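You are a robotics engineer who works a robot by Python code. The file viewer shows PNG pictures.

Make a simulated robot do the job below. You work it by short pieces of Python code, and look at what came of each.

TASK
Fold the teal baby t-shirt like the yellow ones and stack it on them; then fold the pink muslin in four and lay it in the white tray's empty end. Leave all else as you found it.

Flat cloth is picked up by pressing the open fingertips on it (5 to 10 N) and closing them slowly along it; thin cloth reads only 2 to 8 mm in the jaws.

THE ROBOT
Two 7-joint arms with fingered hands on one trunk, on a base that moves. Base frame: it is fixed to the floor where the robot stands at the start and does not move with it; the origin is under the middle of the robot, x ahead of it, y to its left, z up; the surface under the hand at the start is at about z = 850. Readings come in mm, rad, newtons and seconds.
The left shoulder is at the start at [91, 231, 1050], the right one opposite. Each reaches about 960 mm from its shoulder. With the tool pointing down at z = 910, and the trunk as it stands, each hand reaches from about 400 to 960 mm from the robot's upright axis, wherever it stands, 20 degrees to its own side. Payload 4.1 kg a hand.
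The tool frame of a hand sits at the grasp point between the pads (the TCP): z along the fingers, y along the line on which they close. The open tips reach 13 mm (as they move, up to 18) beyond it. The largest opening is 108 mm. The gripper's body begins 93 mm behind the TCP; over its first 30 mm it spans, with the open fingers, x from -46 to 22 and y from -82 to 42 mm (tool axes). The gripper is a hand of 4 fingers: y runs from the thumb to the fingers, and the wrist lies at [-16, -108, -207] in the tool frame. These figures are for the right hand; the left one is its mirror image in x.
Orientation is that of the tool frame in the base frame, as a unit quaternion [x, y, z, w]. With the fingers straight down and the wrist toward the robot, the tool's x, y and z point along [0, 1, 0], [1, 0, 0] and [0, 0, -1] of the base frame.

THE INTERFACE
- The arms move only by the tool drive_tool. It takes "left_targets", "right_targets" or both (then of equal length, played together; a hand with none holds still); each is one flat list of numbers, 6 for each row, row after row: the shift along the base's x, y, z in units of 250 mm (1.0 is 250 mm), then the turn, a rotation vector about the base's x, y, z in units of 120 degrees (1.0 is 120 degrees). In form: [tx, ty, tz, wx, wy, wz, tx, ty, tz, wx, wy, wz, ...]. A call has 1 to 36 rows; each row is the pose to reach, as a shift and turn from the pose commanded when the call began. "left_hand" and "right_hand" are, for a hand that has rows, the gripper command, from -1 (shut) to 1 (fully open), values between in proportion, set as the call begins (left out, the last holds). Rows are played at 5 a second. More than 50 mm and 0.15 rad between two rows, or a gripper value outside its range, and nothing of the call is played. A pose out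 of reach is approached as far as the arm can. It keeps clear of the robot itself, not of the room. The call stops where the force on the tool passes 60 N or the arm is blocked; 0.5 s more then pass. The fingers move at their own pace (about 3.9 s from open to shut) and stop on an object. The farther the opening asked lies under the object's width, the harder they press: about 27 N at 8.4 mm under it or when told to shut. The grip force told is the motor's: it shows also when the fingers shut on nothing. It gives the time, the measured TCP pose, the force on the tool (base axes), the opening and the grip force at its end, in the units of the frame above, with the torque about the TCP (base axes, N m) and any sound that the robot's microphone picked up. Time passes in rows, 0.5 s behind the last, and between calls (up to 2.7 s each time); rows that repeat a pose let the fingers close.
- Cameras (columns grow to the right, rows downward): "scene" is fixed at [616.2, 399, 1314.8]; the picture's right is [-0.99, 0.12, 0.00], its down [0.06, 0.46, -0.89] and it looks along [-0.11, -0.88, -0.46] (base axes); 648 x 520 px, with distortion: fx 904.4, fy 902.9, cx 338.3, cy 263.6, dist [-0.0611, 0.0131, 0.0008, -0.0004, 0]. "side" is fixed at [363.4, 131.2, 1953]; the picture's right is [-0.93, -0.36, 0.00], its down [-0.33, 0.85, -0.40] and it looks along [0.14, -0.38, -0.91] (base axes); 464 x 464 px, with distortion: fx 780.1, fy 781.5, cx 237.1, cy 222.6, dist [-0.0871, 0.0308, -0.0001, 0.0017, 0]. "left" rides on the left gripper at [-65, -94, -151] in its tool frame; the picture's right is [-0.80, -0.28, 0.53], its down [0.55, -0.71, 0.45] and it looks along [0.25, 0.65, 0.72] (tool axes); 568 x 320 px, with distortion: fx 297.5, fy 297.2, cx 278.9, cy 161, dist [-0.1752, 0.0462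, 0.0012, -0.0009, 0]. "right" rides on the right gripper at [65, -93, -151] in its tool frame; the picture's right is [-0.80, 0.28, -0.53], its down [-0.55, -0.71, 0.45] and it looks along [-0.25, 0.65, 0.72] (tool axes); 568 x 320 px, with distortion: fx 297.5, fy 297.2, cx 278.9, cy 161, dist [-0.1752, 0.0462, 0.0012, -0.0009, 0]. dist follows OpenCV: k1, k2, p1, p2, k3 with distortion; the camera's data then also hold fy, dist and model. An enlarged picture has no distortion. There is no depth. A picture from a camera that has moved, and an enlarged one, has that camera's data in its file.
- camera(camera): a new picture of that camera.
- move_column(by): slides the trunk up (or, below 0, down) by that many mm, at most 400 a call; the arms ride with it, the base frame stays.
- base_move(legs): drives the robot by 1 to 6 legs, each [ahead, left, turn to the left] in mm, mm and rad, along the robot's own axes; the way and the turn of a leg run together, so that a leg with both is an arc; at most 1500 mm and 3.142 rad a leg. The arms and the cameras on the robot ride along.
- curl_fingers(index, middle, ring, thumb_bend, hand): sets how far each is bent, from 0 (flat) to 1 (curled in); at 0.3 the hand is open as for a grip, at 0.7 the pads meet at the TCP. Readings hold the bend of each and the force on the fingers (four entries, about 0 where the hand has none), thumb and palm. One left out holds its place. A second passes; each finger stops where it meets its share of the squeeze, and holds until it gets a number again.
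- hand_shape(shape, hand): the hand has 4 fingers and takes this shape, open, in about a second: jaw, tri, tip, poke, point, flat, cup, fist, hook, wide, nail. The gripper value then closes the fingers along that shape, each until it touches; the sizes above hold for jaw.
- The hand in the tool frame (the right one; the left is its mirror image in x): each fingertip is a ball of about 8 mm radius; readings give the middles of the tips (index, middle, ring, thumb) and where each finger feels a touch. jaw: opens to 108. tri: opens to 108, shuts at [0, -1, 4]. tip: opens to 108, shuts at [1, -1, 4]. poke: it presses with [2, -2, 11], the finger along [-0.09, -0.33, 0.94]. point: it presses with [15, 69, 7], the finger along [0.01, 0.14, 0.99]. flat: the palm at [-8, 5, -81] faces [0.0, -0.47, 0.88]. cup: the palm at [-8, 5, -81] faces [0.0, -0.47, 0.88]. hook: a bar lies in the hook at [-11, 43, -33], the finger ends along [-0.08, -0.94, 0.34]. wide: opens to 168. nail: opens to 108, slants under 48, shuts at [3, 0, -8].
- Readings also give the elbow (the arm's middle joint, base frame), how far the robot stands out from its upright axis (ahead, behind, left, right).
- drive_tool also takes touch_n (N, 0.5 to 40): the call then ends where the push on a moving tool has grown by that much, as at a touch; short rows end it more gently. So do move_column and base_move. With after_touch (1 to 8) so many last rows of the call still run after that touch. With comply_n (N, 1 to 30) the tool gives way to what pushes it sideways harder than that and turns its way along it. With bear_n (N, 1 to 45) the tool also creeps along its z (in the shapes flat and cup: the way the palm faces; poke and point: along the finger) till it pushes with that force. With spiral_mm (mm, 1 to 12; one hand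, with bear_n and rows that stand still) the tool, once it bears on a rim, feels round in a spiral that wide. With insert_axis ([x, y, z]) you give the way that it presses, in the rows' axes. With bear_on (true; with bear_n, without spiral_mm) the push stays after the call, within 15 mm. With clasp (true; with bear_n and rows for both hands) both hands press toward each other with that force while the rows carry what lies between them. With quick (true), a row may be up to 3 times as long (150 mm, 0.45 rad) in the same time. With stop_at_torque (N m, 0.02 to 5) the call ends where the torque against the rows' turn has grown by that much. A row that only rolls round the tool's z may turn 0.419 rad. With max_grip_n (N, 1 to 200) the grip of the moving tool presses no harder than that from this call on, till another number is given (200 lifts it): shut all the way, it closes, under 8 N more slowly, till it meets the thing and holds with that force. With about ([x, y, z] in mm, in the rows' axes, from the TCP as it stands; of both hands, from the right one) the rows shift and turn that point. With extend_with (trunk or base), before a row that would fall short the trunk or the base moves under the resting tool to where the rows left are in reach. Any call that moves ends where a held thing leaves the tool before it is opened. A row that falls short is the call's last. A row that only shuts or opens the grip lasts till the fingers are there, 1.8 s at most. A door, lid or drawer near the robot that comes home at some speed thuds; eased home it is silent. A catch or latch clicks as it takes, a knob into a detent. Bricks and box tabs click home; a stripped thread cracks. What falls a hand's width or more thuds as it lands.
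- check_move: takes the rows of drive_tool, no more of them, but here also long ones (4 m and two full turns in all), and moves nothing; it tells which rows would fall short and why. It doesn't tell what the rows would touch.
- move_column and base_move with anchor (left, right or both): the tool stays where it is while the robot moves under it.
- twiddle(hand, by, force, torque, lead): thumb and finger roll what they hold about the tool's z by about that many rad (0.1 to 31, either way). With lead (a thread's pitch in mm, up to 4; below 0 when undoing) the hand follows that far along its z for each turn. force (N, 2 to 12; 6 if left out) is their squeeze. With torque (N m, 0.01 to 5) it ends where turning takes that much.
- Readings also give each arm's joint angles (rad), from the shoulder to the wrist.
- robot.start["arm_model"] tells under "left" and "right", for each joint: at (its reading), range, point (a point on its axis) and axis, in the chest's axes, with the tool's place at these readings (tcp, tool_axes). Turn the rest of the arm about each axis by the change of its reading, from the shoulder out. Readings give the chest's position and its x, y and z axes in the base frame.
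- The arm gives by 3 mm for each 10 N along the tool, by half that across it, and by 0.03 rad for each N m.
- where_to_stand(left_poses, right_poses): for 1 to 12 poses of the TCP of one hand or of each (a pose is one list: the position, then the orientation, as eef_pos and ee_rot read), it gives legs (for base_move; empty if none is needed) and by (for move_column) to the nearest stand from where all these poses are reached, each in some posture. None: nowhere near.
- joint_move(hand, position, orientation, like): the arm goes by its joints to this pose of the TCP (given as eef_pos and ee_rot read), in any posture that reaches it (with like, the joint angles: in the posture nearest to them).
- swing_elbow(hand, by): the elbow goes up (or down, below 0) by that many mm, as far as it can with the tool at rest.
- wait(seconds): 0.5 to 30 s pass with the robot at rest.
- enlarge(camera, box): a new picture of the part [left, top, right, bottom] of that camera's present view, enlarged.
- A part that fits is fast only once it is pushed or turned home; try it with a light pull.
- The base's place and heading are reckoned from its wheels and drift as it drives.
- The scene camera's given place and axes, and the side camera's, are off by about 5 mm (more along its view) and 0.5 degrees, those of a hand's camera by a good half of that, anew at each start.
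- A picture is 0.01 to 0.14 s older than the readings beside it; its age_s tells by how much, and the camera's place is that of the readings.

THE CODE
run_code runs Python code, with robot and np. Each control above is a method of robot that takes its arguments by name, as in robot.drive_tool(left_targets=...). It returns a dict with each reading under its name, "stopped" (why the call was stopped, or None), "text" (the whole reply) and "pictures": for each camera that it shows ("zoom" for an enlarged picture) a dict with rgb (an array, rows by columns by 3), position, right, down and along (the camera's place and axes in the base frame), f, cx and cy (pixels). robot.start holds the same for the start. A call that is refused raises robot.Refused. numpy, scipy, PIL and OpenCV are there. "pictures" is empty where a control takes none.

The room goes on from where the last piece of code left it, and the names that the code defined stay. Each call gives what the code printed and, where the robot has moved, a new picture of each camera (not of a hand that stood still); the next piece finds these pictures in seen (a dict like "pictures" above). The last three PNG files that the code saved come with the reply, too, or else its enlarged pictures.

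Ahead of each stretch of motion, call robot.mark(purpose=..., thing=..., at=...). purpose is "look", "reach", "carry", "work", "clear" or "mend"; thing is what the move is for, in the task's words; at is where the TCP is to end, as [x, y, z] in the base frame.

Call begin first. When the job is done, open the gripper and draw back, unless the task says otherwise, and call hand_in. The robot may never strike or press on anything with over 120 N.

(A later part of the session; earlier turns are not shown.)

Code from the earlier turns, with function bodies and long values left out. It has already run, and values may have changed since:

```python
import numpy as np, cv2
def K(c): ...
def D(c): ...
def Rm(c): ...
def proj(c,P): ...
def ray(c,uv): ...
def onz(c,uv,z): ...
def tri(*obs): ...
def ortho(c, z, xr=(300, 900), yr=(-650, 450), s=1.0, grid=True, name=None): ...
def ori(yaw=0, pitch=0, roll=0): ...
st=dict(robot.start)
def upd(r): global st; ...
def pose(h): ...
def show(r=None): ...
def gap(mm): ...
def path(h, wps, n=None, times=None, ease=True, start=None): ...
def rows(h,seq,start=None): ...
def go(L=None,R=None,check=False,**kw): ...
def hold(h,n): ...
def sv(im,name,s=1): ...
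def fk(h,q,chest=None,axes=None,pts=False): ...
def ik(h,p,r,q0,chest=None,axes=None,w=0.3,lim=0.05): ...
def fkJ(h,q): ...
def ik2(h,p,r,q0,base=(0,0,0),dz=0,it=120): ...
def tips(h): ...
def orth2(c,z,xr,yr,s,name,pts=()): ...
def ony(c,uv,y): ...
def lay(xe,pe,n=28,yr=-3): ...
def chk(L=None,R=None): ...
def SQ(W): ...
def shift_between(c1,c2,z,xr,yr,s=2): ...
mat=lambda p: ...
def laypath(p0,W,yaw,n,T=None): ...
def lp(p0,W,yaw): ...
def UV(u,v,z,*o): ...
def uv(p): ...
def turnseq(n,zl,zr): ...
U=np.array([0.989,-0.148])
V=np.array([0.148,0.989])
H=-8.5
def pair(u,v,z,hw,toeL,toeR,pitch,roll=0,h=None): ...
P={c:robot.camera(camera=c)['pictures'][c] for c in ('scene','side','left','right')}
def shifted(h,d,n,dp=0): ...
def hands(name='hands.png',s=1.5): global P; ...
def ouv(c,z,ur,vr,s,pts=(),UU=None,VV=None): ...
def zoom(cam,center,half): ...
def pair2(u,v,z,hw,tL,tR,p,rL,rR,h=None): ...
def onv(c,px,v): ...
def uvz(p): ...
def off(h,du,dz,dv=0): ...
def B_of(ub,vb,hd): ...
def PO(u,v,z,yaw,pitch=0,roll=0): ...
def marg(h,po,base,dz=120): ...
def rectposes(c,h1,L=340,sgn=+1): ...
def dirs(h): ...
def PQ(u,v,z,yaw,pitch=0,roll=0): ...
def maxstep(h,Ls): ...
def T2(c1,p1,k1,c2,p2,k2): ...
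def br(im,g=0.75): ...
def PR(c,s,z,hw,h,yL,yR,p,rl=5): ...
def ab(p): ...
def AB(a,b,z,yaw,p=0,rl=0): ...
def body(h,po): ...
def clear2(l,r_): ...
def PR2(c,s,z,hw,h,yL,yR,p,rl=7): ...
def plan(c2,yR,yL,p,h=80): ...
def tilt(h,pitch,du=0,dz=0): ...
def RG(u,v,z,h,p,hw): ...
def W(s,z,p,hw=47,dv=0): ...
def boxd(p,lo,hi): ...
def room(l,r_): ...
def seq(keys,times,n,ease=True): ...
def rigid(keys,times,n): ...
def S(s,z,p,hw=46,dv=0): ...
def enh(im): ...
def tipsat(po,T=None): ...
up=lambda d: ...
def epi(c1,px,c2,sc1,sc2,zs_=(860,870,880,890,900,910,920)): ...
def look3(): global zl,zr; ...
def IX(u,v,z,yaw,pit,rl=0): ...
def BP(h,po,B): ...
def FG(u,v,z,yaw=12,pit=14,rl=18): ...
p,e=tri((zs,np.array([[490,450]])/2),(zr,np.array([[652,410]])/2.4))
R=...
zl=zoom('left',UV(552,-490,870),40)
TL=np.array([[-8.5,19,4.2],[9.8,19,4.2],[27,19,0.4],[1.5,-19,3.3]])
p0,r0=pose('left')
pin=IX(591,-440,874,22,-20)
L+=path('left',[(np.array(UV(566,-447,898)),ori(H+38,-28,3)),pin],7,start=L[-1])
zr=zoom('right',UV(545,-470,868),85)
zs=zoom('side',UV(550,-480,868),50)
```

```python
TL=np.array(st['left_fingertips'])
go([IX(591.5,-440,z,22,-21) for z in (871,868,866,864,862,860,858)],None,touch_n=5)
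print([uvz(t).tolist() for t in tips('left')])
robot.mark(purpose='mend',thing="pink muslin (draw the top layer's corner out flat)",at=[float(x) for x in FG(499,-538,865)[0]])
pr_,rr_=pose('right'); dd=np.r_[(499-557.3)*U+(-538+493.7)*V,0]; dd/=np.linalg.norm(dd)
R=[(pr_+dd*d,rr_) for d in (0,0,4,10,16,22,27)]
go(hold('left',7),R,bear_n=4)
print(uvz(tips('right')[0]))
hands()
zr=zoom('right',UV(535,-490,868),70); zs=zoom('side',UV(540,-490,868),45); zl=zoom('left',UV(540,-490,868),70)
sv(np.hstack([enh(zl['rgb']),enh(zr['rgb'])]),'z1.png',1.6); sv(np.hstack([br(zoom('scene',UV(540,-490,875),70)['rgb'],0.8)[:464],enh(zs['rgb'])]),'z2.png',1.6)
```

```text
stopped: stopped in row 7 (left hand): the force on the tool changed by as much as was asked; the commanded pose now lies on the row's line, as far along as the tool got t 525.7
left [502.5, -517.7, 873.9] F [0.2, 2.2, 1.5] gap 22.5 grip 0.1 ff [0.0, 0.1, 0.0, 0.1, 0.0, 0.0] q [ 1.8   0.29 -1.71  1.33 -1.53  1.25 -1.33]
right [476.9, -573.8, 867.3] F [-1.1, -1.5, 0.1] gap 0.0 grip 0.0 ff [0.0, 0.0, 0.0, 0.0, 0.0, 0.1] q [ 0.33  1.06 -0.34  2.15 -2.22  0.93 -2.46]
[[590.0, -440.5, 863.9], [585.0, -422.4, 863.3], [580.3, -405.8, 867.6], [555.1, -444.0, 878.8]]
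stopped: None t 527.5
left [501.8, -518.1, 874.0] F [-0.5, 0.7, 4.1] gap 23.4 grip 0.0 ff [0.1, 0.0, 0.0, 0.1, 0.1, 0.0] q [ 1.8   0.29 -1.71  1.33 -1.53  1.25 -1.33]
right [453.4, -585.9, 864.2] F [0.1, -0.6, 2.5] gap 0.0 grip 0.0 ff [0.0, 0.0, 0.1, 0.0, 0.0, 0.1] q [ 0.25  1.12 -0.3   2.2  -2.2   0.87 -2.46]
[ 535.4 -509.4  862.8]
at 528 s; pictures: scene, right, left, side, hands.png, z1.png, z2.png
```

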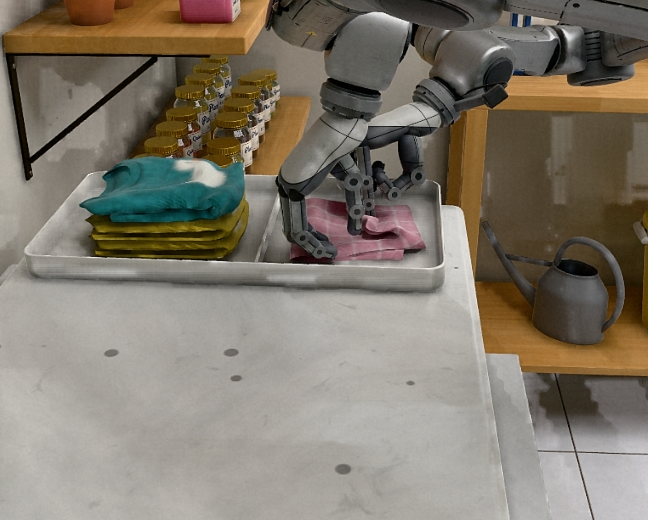

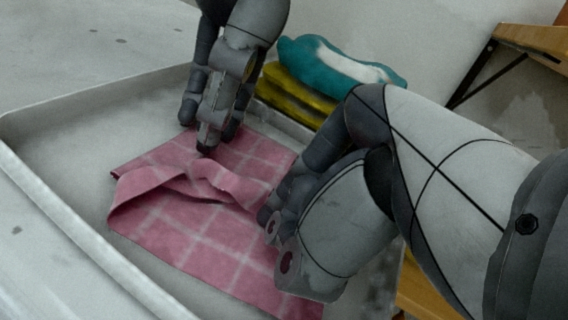

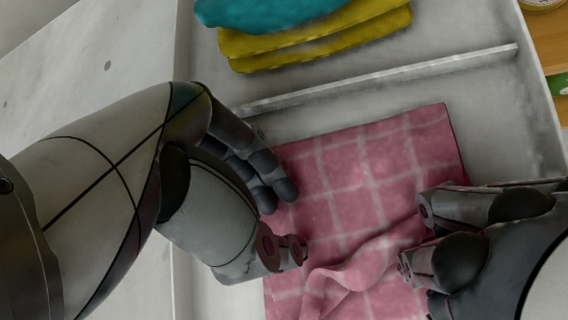

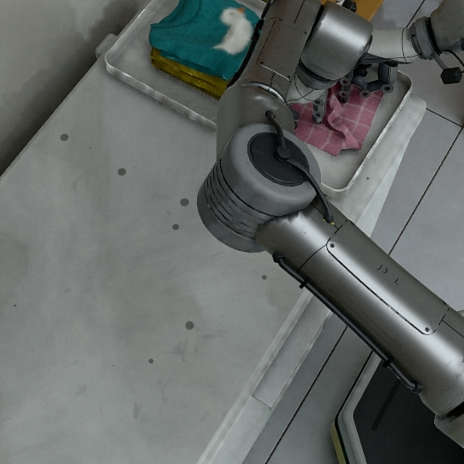

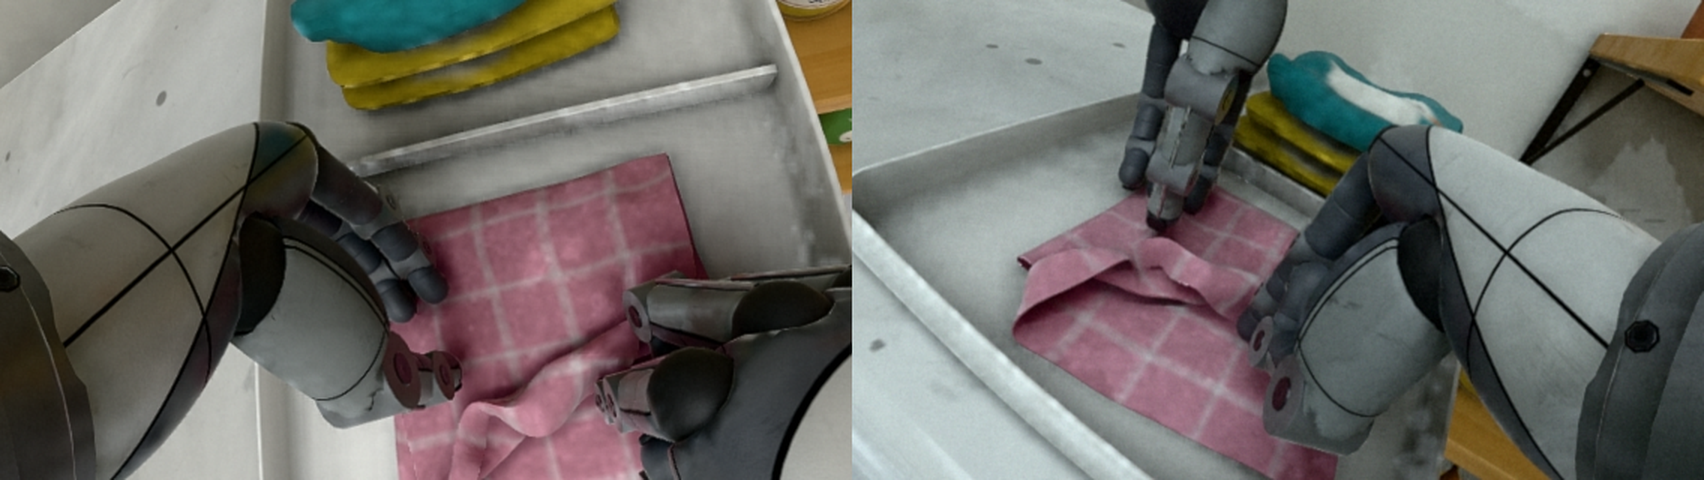

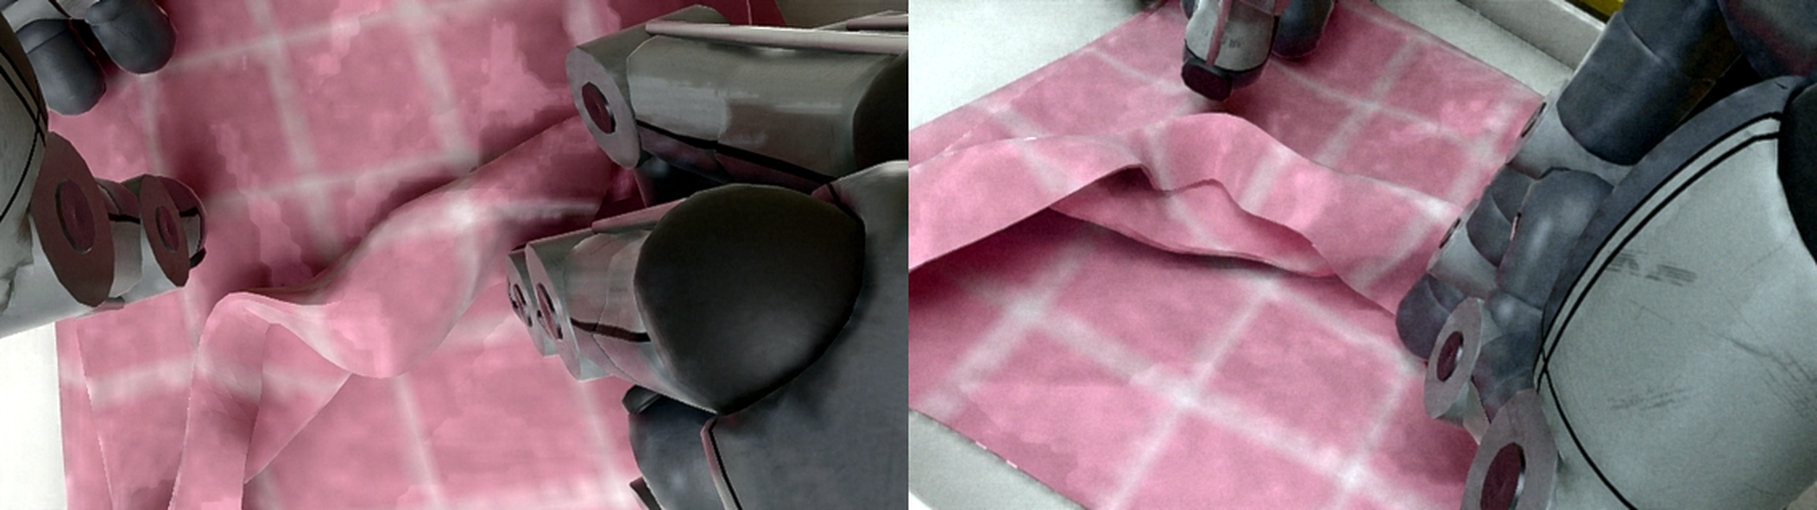

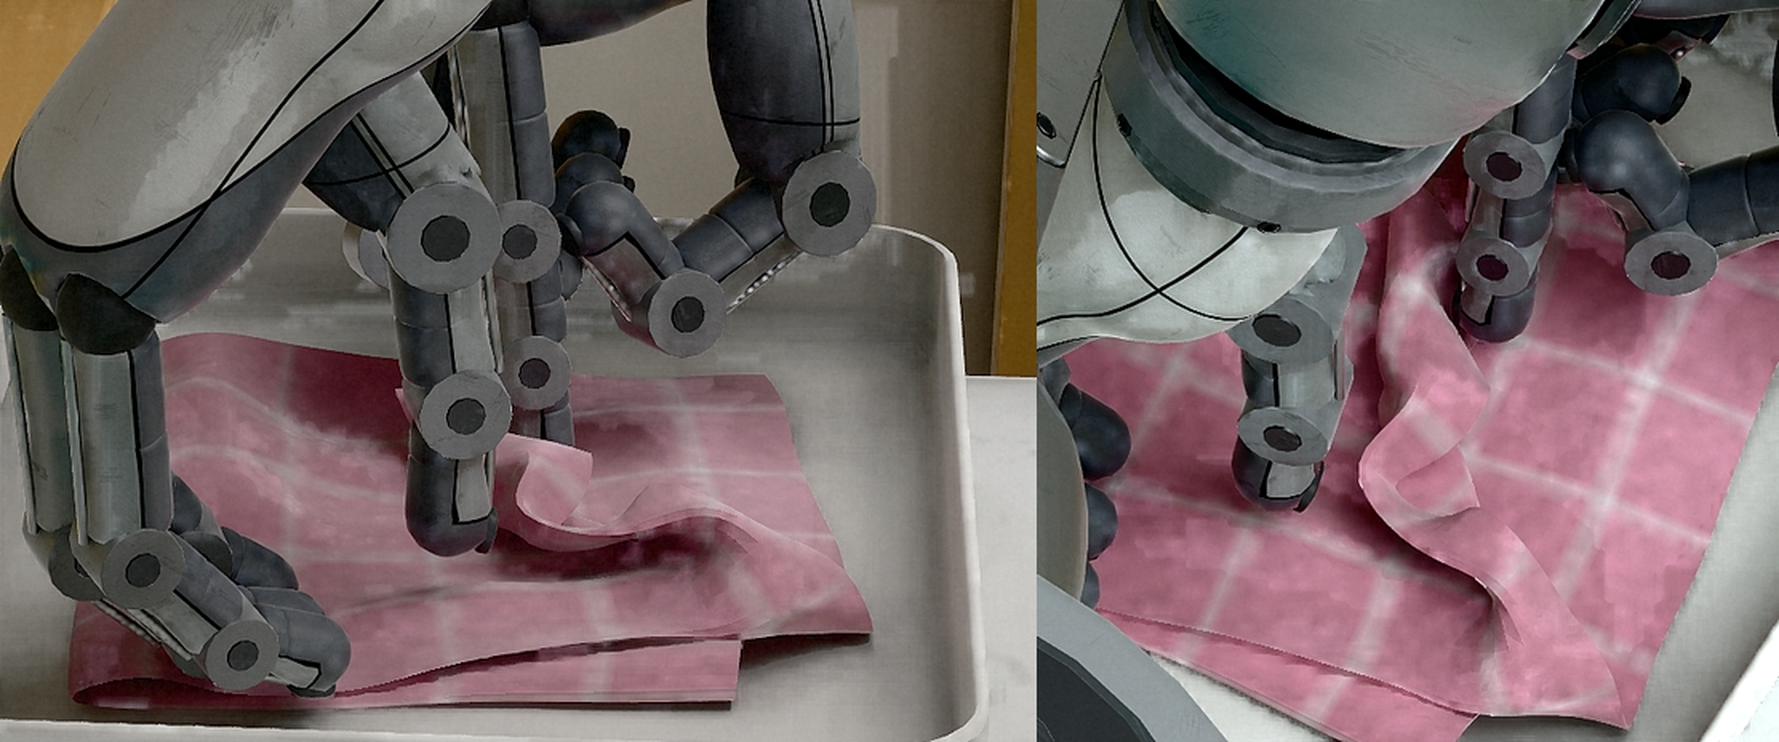

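```python
TR=np.array(st['right_fingertips'])
t0=uvz(tips('right')[0]); n=8
R=[FG(t0[0]+(492-t0[0])*k,t0[1]+(-545-t0[1])*k,t0[2],12,14-7*k,18) for k in (0.1,0.24,0.39,0.54,0.69,0.83,0.94,1.0)]
print(chk(None,R))
go(hold('left',n),R,bear_n=4)
print(uvz(tips('right')[0]))
hands()
zr=zoom('right',UV(520,-490,862),80); zs=zoom('side',UV(530,-490,868),50); zl=zoom('left',UV(540,-490,868),70)
sv(np.hstack([enh(zl['rgb']),enh(zr['rgb'])]),'z1.png',1.6); sv(np.hstack([br(zoom('scene',UV(540,-490,875),70)['rgb'],0.8)[:464],enh(zs['rgb'])]),'z2.png',1.6)
```

```text
every row is in reach
stopped: None t 529.5
left [501.4, -517.9, 874.3] F [-0.2, 1.3, 4.1] gap 23.1 grip 0.0 ff [0.1, 0.1, 0.0, 0.0, 0.0, 0.0] q [ 1.8   0.29 -1.71  1.34 -1.53  1.25 -1.33]
right [405.2, -614.4, 865.2] F [0.9, -0.9, 0.6] gap 0.0 grip 0.1 ff [0.0, 0.0, 0.0, 0.0, 0.0, 0.0] q [ 0.16  1.28 -0.26  2.22 -2.03  0.86 -2.48]
[ 491.1 -543.4  863.8]
at 530 s; pictures: scene, right, side, hands.png, z1.png, z2.png
```

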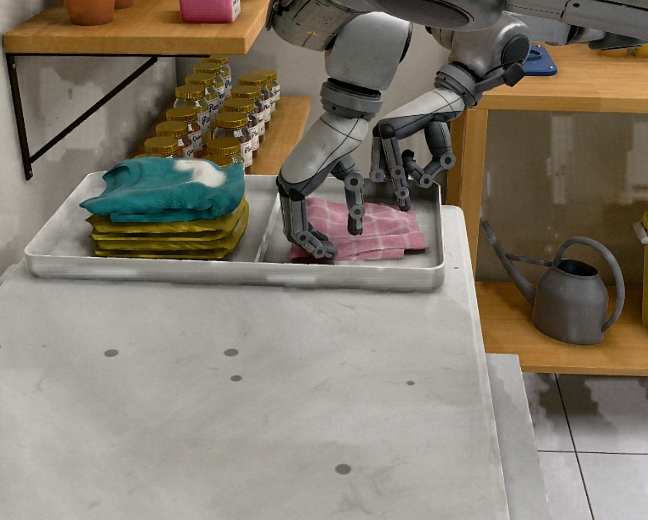

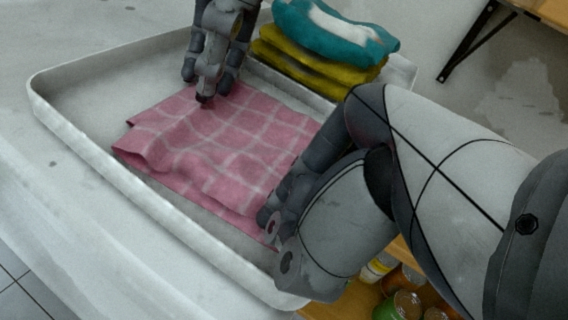

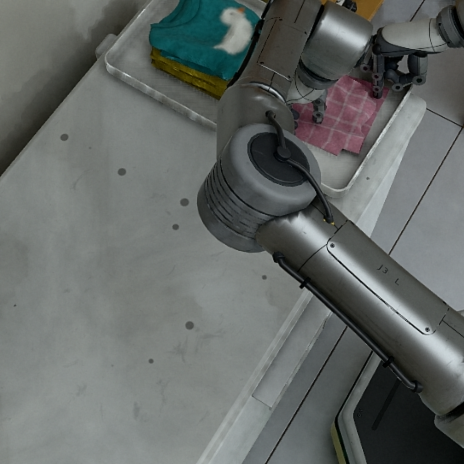

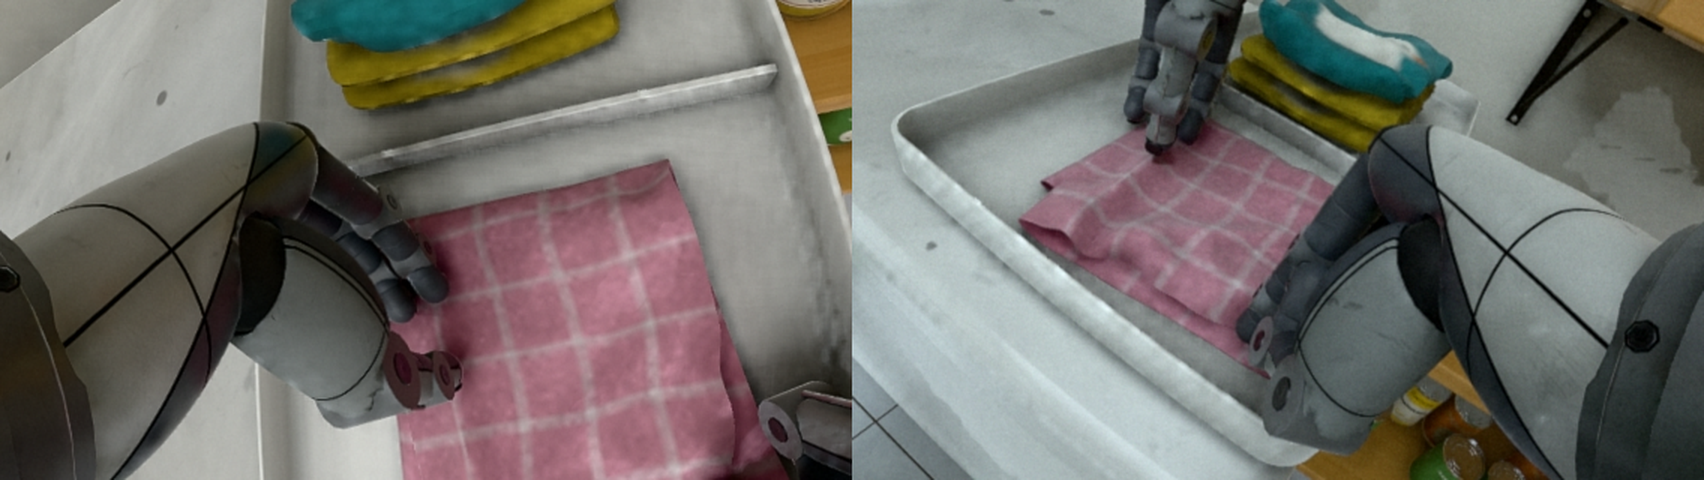

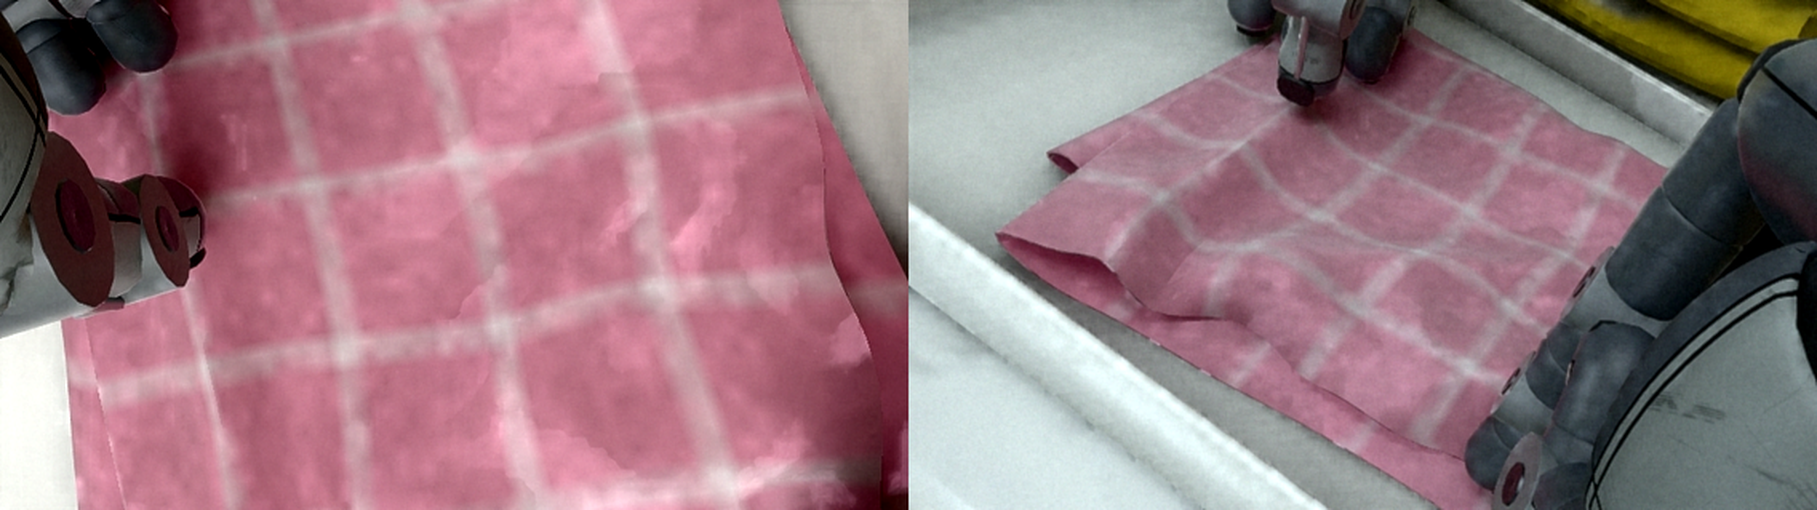

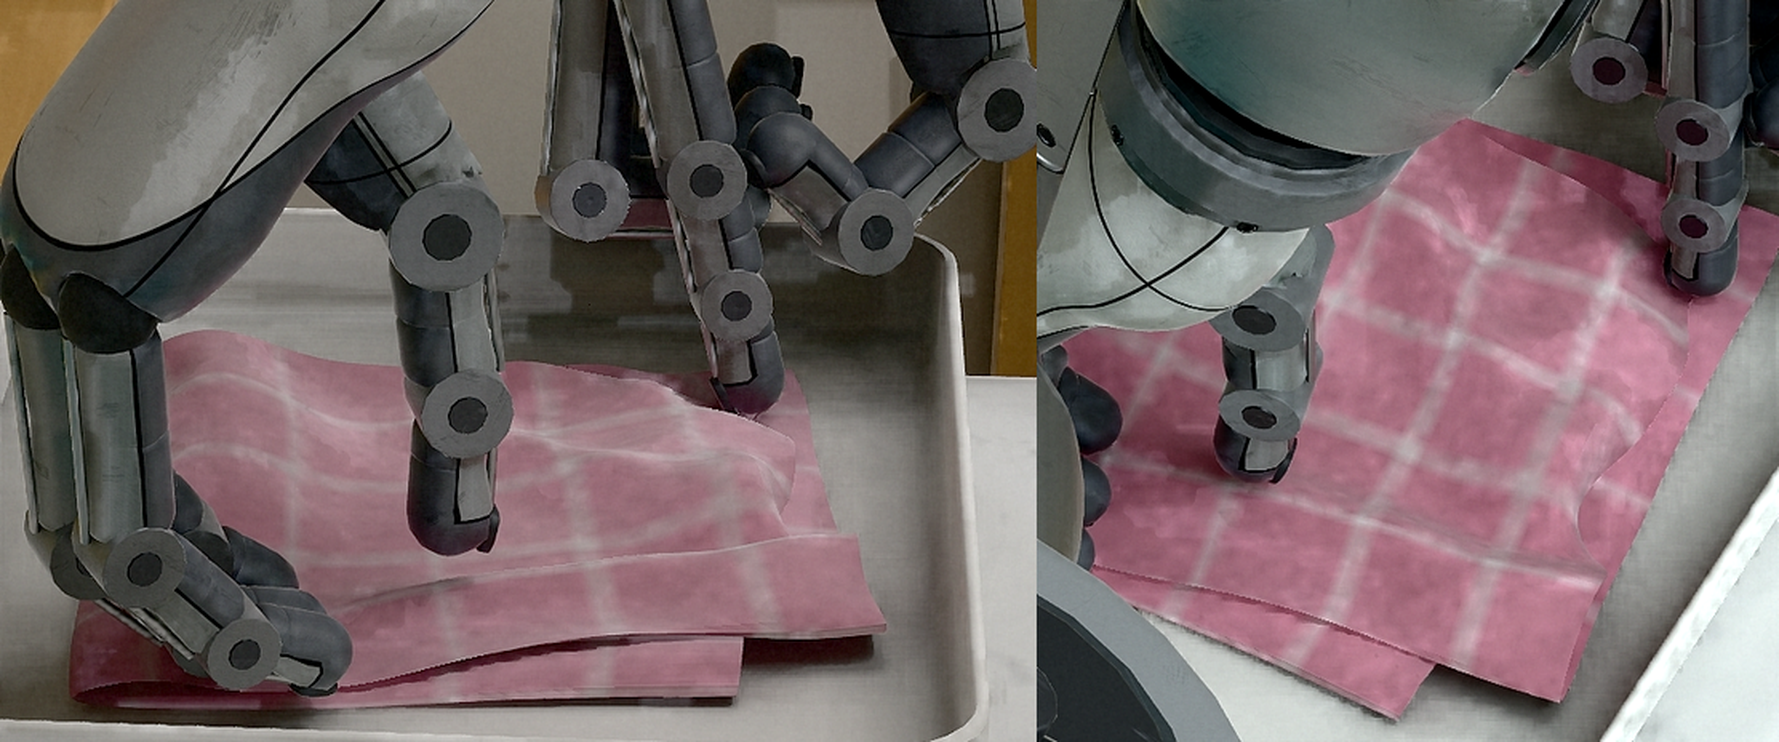

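```python
pr_,rr_=pose('right')
rT=PQ(430,-590,975,12,0,6)
R=path('right',[(pr_+np.array([0,0,25]),rr_),rT],8,times=[3,8])
print(chk(None,R),maxstep('right',R))
robot.mark(purpose='clear',thing='pink muslin',at=[float(x) for x in rT[0]])
go(None,R)
hands()
zr=zoom('right',UV(545,-480,860),85); zs=zoom('side',UV(545,-485,860),55)
pts=list(tips('left'))
sv(np.hstack([enh(ouv(z,858,(440,660),(-600,-380),2.9,pts)) for z in (zr,P['left'],zs)]),'o.png',1)
sv(enh(zr['rgb']),'a.png',2.4)
```

```text
every row is in reach (np.float64(29.0), 0.062)
stopped: None t 531.7
left [501.5, -518.0, 874.5] F [-0.3, 0.5, 6.0] gap 23.4 grip 0.1 ff [0.0, 0.1, 0.1, 0.0, 0.1, 0.0] q [ 1.8   0.29 -1.71  1.33 -1.53  1.25 -1.33]
right [337.6, -647.5, 973.8] F [0.8, -1.1, -1.4] gap 0.0 grip 0.0 ff [0.0, 0.0, 0.1, 0.1, 0.0, 0.0] q [ 0.15  1.65  0.02  2.39 -1.74  1.07 -2.39]
at 532 s; pictures: scene, right, side, hands.png, o.png, a.png
```

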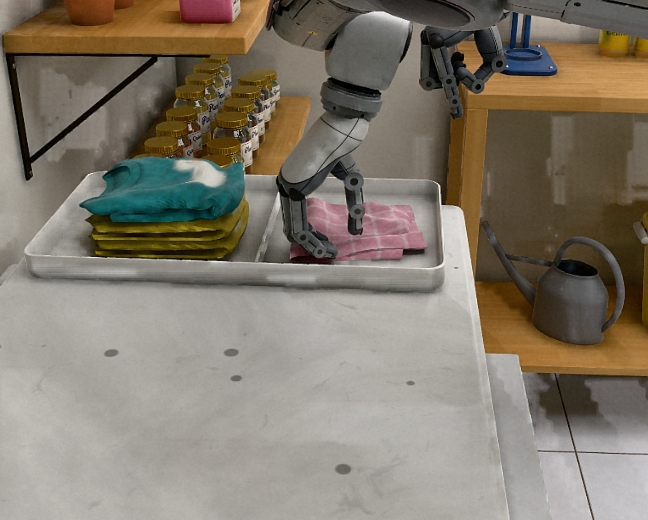

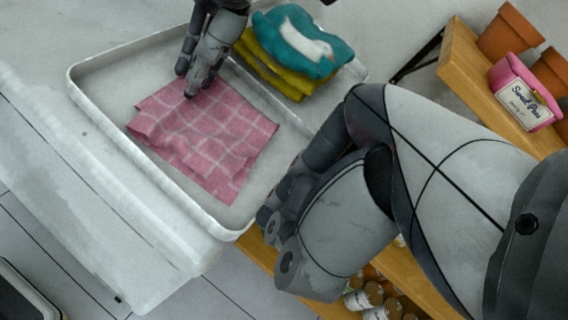

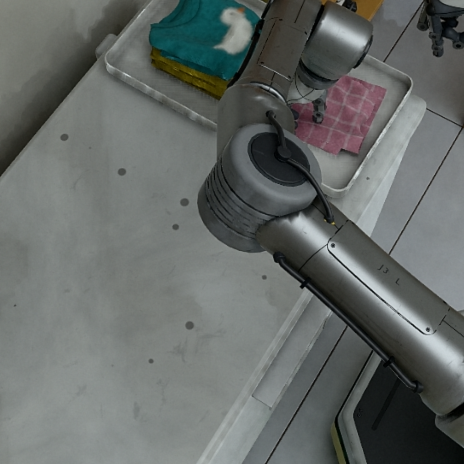

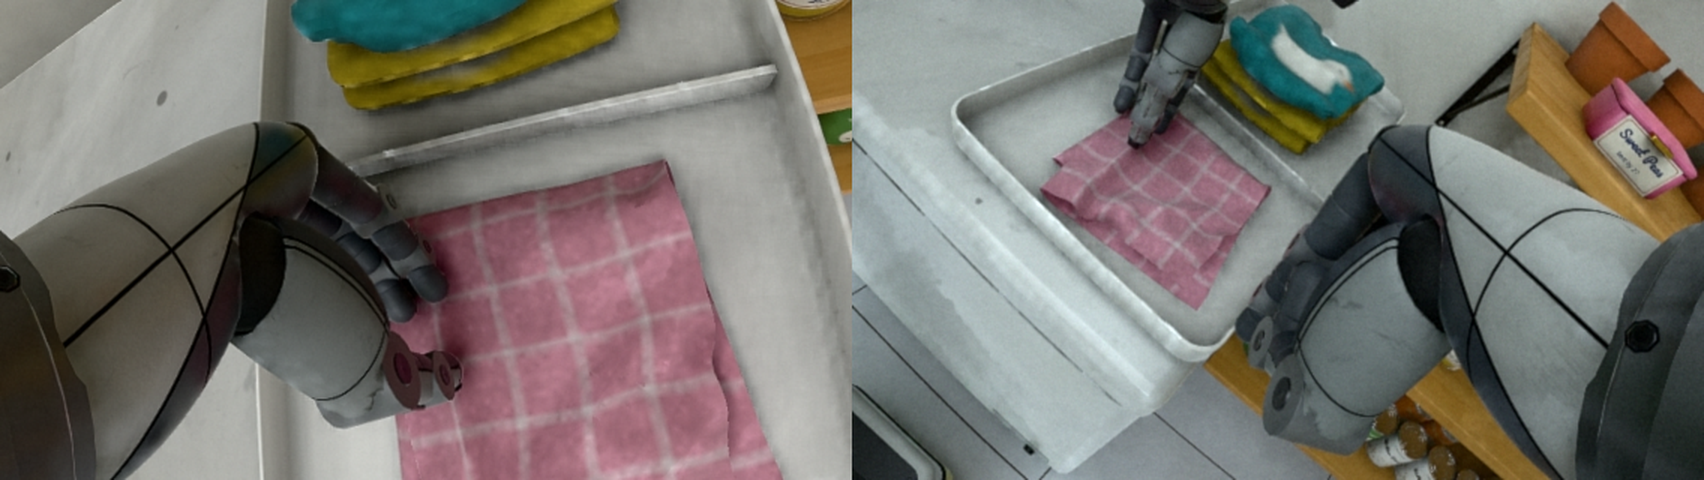

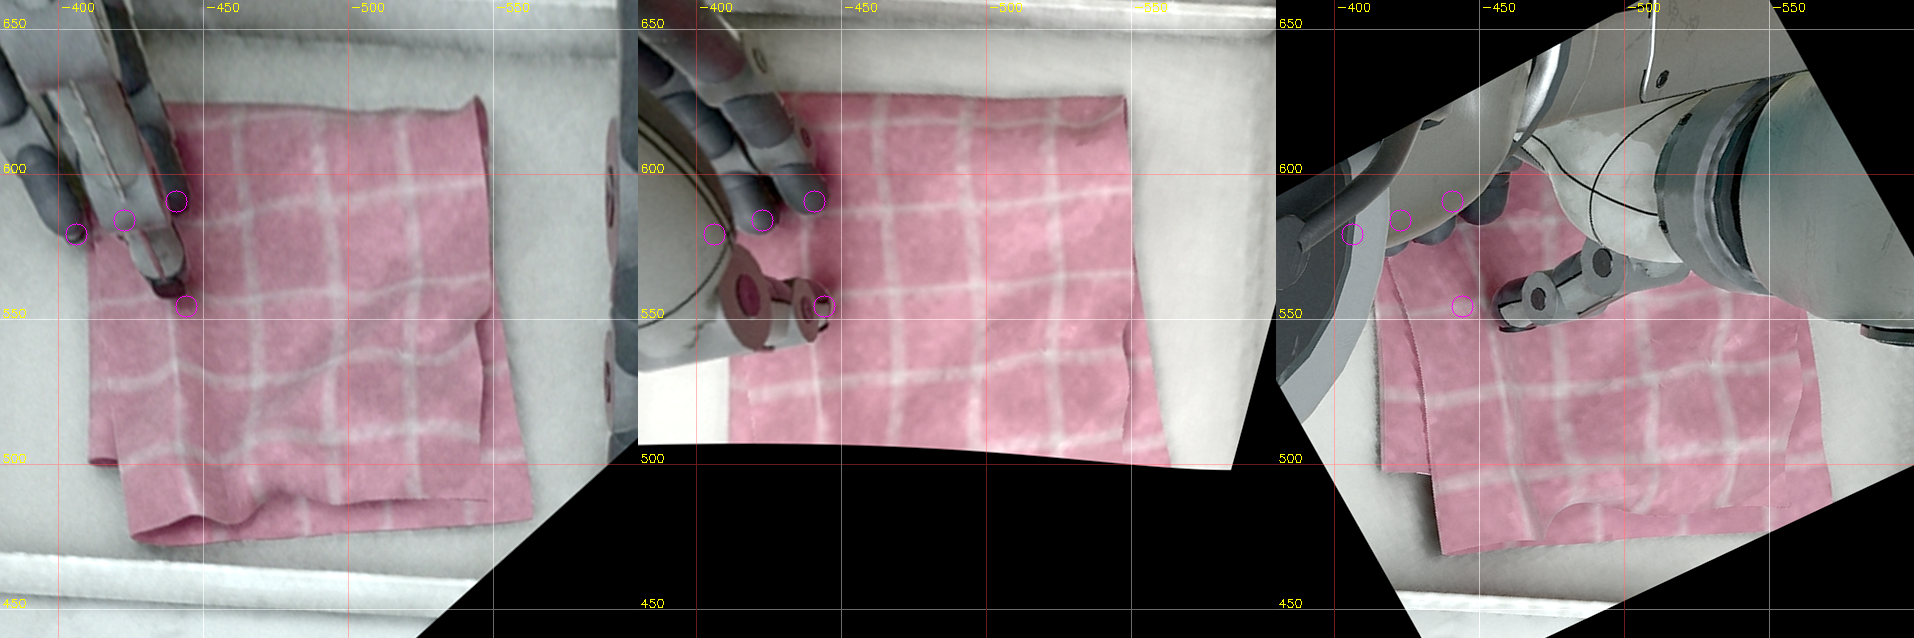

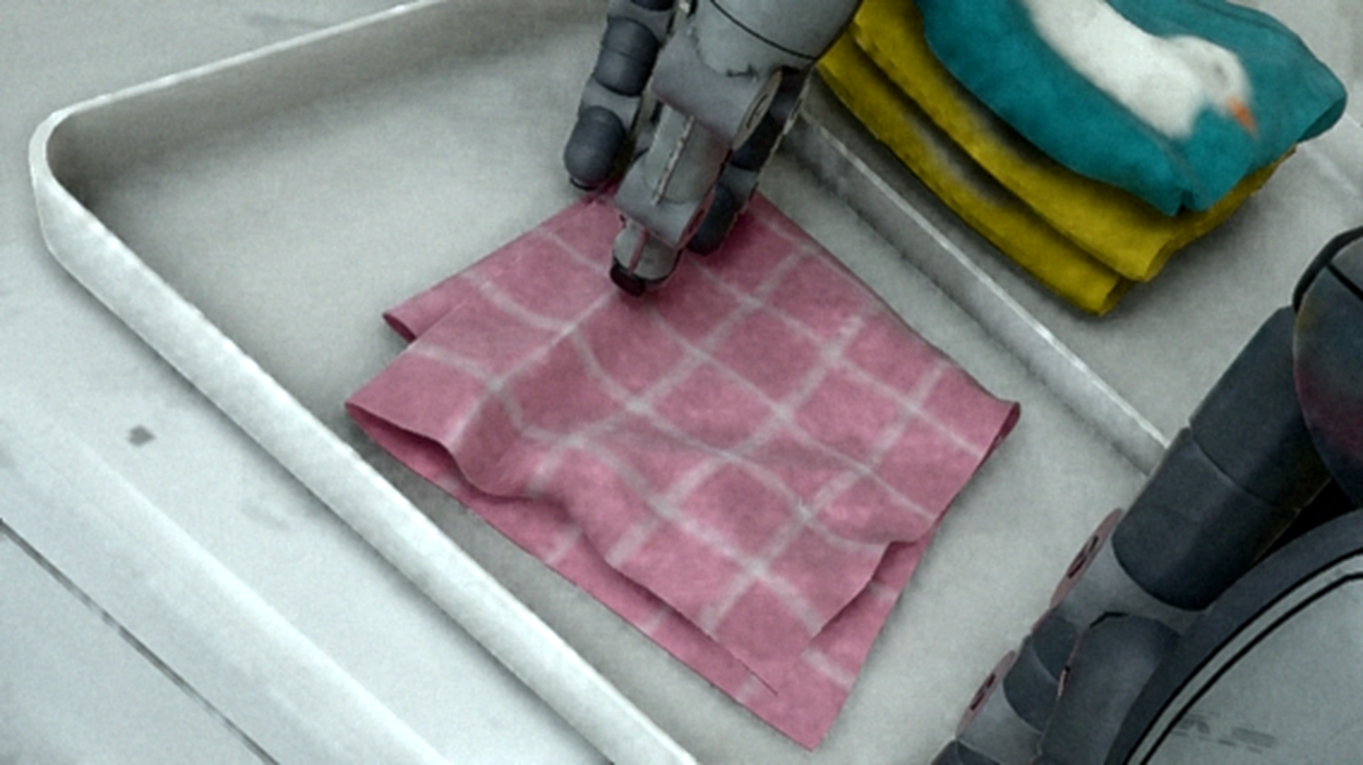

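```python
TR=np.array(st['right_fingertips'])
pl_,rl_=pose('left')
lT=PQ(500,-220,1010,-10,0,-5)
L=path('left',[(pl_+np.r_[-8*U,45],ori(H+18,-15,0)),(np.array(UV(545,-365,975)),ori(H+5,-5,-3)),lT],14,times=[3.5,7.5,14])
a=FG(478,-432,882,8,5,8)
R=hold('right',4)+path('right',[FG(462,-480,935,10,3,8),a],10,times=[6,10])
print(chk(L,R),[round(clear2(x,y)) for x,y in zip(L,R)],maxstep('left',L),maxstep('right',R),[room(x,y)['stack'] for x,y in zip(L,R)])
if chk(L,R).startswith('every row') and min(clear2(x,y) for x,y in zip(L,R))>10:
    robot.mark(purpose='mend',thing="pink muslin (square the upper half on the lower)",at=[float(x) for x in FG(499,-419,862,8,5,8)[0]])
    go(L,R,left_hand=1)
    hands()
    zr=zoom('right',UV(495,-430,860),70); zs=zoom('side',UV(500,-440,860),40)
    pts=list(tips('right')[:1]); print(uvz(pts[0]))
    sv(np.hstack([enh(ouv(z,858,(440,560),(-500,-380),5,pts)) for z in (zr,zs)]),'o.png',1)
```

```text
every row is in reach [78, 74, 69, 66, 59, 68, 87, 101, 101, 107, 118, 133, 148, 161] (np.float64(35.7), 0.091) (np.float64(23.7), 0.016) [37, 41, 46, 49, 55, 71, 95, 118, 141, 156, 149, 144, 141, 139]
stopped: None t 535.2
left [461.5, -291.5, 1007.5] F [0.0, 1.5, 0.5] gap 105.0 grip 0.1 ff [0.0, 0.0, 0.0, 0.0, 0.0, 0.0] q [ 2.02  1.07 -1.72  2.29 -1.9   1.05 -1.48]
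right [408.9, -501.6, 884.4] F [0.4, -1.7, 1.6] gap 0.0 grip 0.0 ff [0.1, 0.1, 0.0, 0.0, 0.0, 0.0] q [ 0.67  0.98 -0.6   2.45 -2.39  1.53 -1.99]
[ 478.4 -431.6  882.3]
at 535 s; pictures: scene, right, left, side, hands.png, o.png
```

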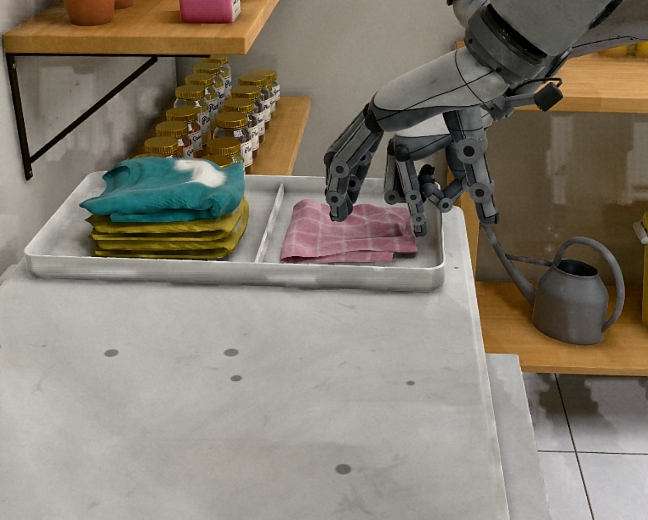

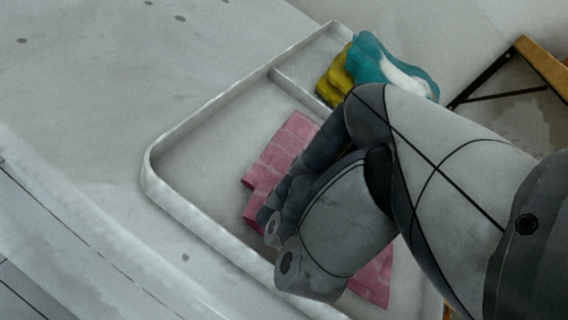

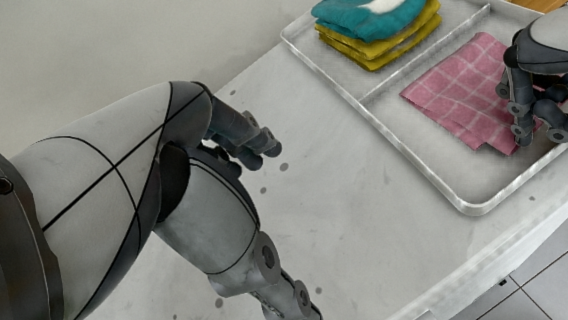

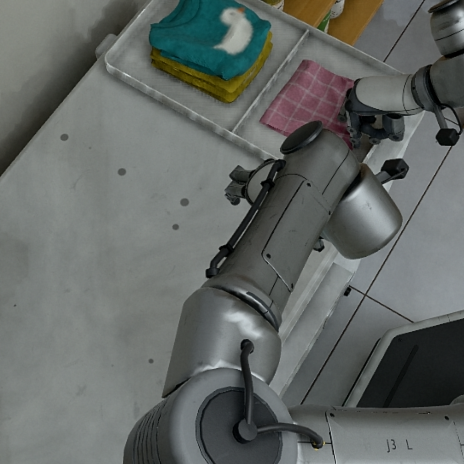

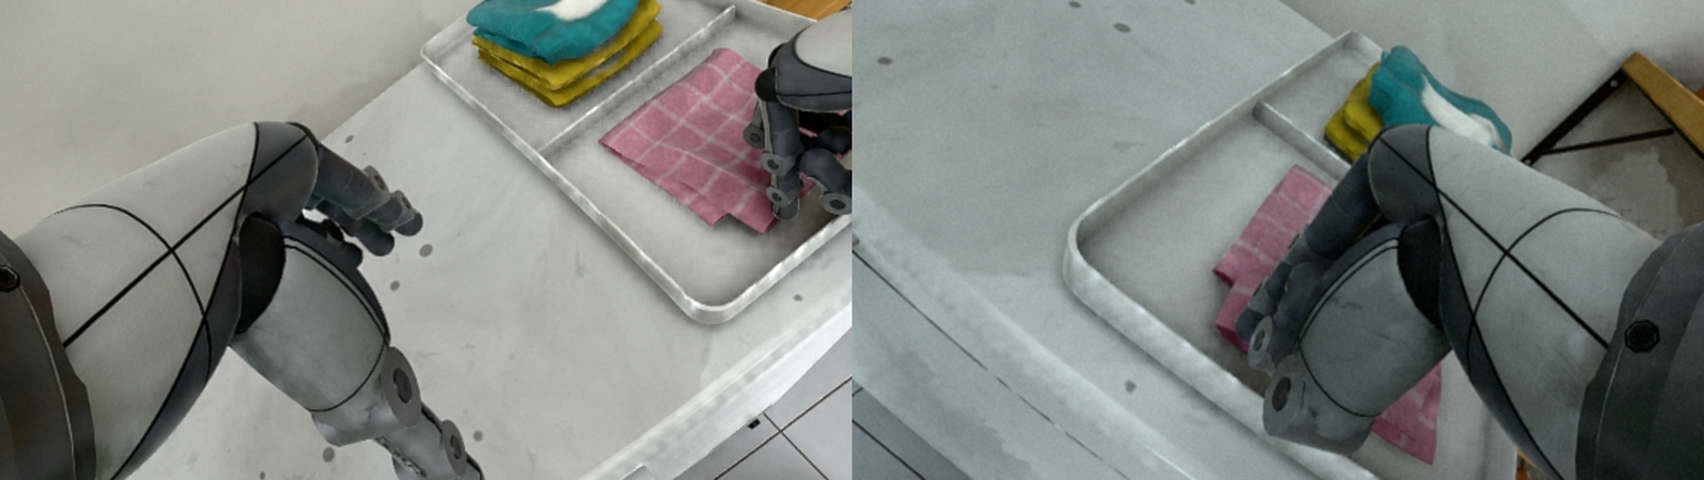

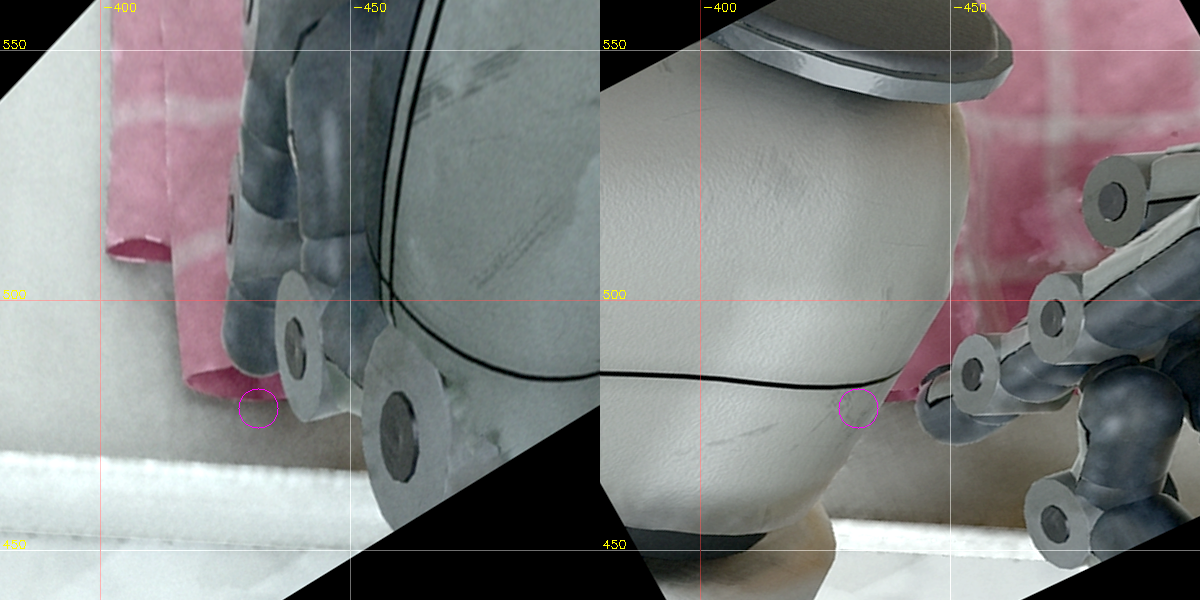

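```python
TR=np.array(st['right_fingertips'])
F2=lambda u,v,z: FG(u,v,z,8,5,8)
go(None,[F2(484,-427,876),F2(487,-424,870),F2(487,-424,866),F2(487,-424,863),F2(487,-424,861),F2(487,-424,859),F2(487,-424,857),F2(487,-424,855)],touch_n=5)
t0=uvz(tips('right')[0]); print(t0)
pr_,rr_=pose('right')
R=[(pr_+np.r_[k*(21*U+11*V),0],rr_) for k in (0.1,0.3,0.52,0.74,0.9,1.0)]
go(None,R,bear_n=3)
print(uvz(tips('right')[0]))
hands()
zl=zoom('left',UV(555,-470,860),75); zr=zoom('right',UV(520,-420,860),80)
pts=list(tips('right')[:1])
sv(np.hstack([enh(ouv(z,858,(440,670),(-600,-360),3,pts)) for z in (zl,zr)]),'o.png',1)
sv(br(zoom('scene',UV(555,-480,865),85)['rgb'],0.8),'z2.png',1.5)
```

```text
stopped: stopped in row 7 (right hand): the force on the tool changed by as much as was asked; the commanded pose now lies on the row's line, as far along as the tool got t 537.4
left [461.5, -290.7, 1007.9] F [0.2, 0.4, 0.7] gap 105.0 grip 0.1 ff [0.0, 0.0, 0.0, 0.1, 0.0, 0.1] q [ 2.02  1.08 -1.72  2.29 -1.9   1.05 -1.48]
right [418.1, -495.6, 865.1] F [-0.9, 0.3, 0.5] gap 0.0 grip 0.0 ff [0.0, 0.0, 0.0, 0.0, 0.0, 0.1] q [ 0.65  0.95 -0.65  2.42 -2.46  1.5  -2.  ]
[ 488.  -425.7  862.6]
stopped: None t 539.1
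left [461.2, -290.5, 1008.0] F [0.2, 0.2, 0.9] gap 105.0 grip 0.2 ff [0.0, 0.0, 0.0, 0.0, 0.0, 0.0] q [ 2.02  1.08 -1.72  2.29 -1.9   1.05 -1.48]
right [440.3, -487.6, 864.5] F [-3.5, 0.5, 5.6] gap 0.0 grip 0.0 ff [0.0, 0.0, 0.0, 0.1, 0.1, 0.1] q [ 0.69  0.91 -0.67  2.36 -2.47  1.49 -2.02]
[ 506.9 -414.2  862.1]
at 539 s; pictures: scene, right, side, hands.png, o.png, z2.png
```

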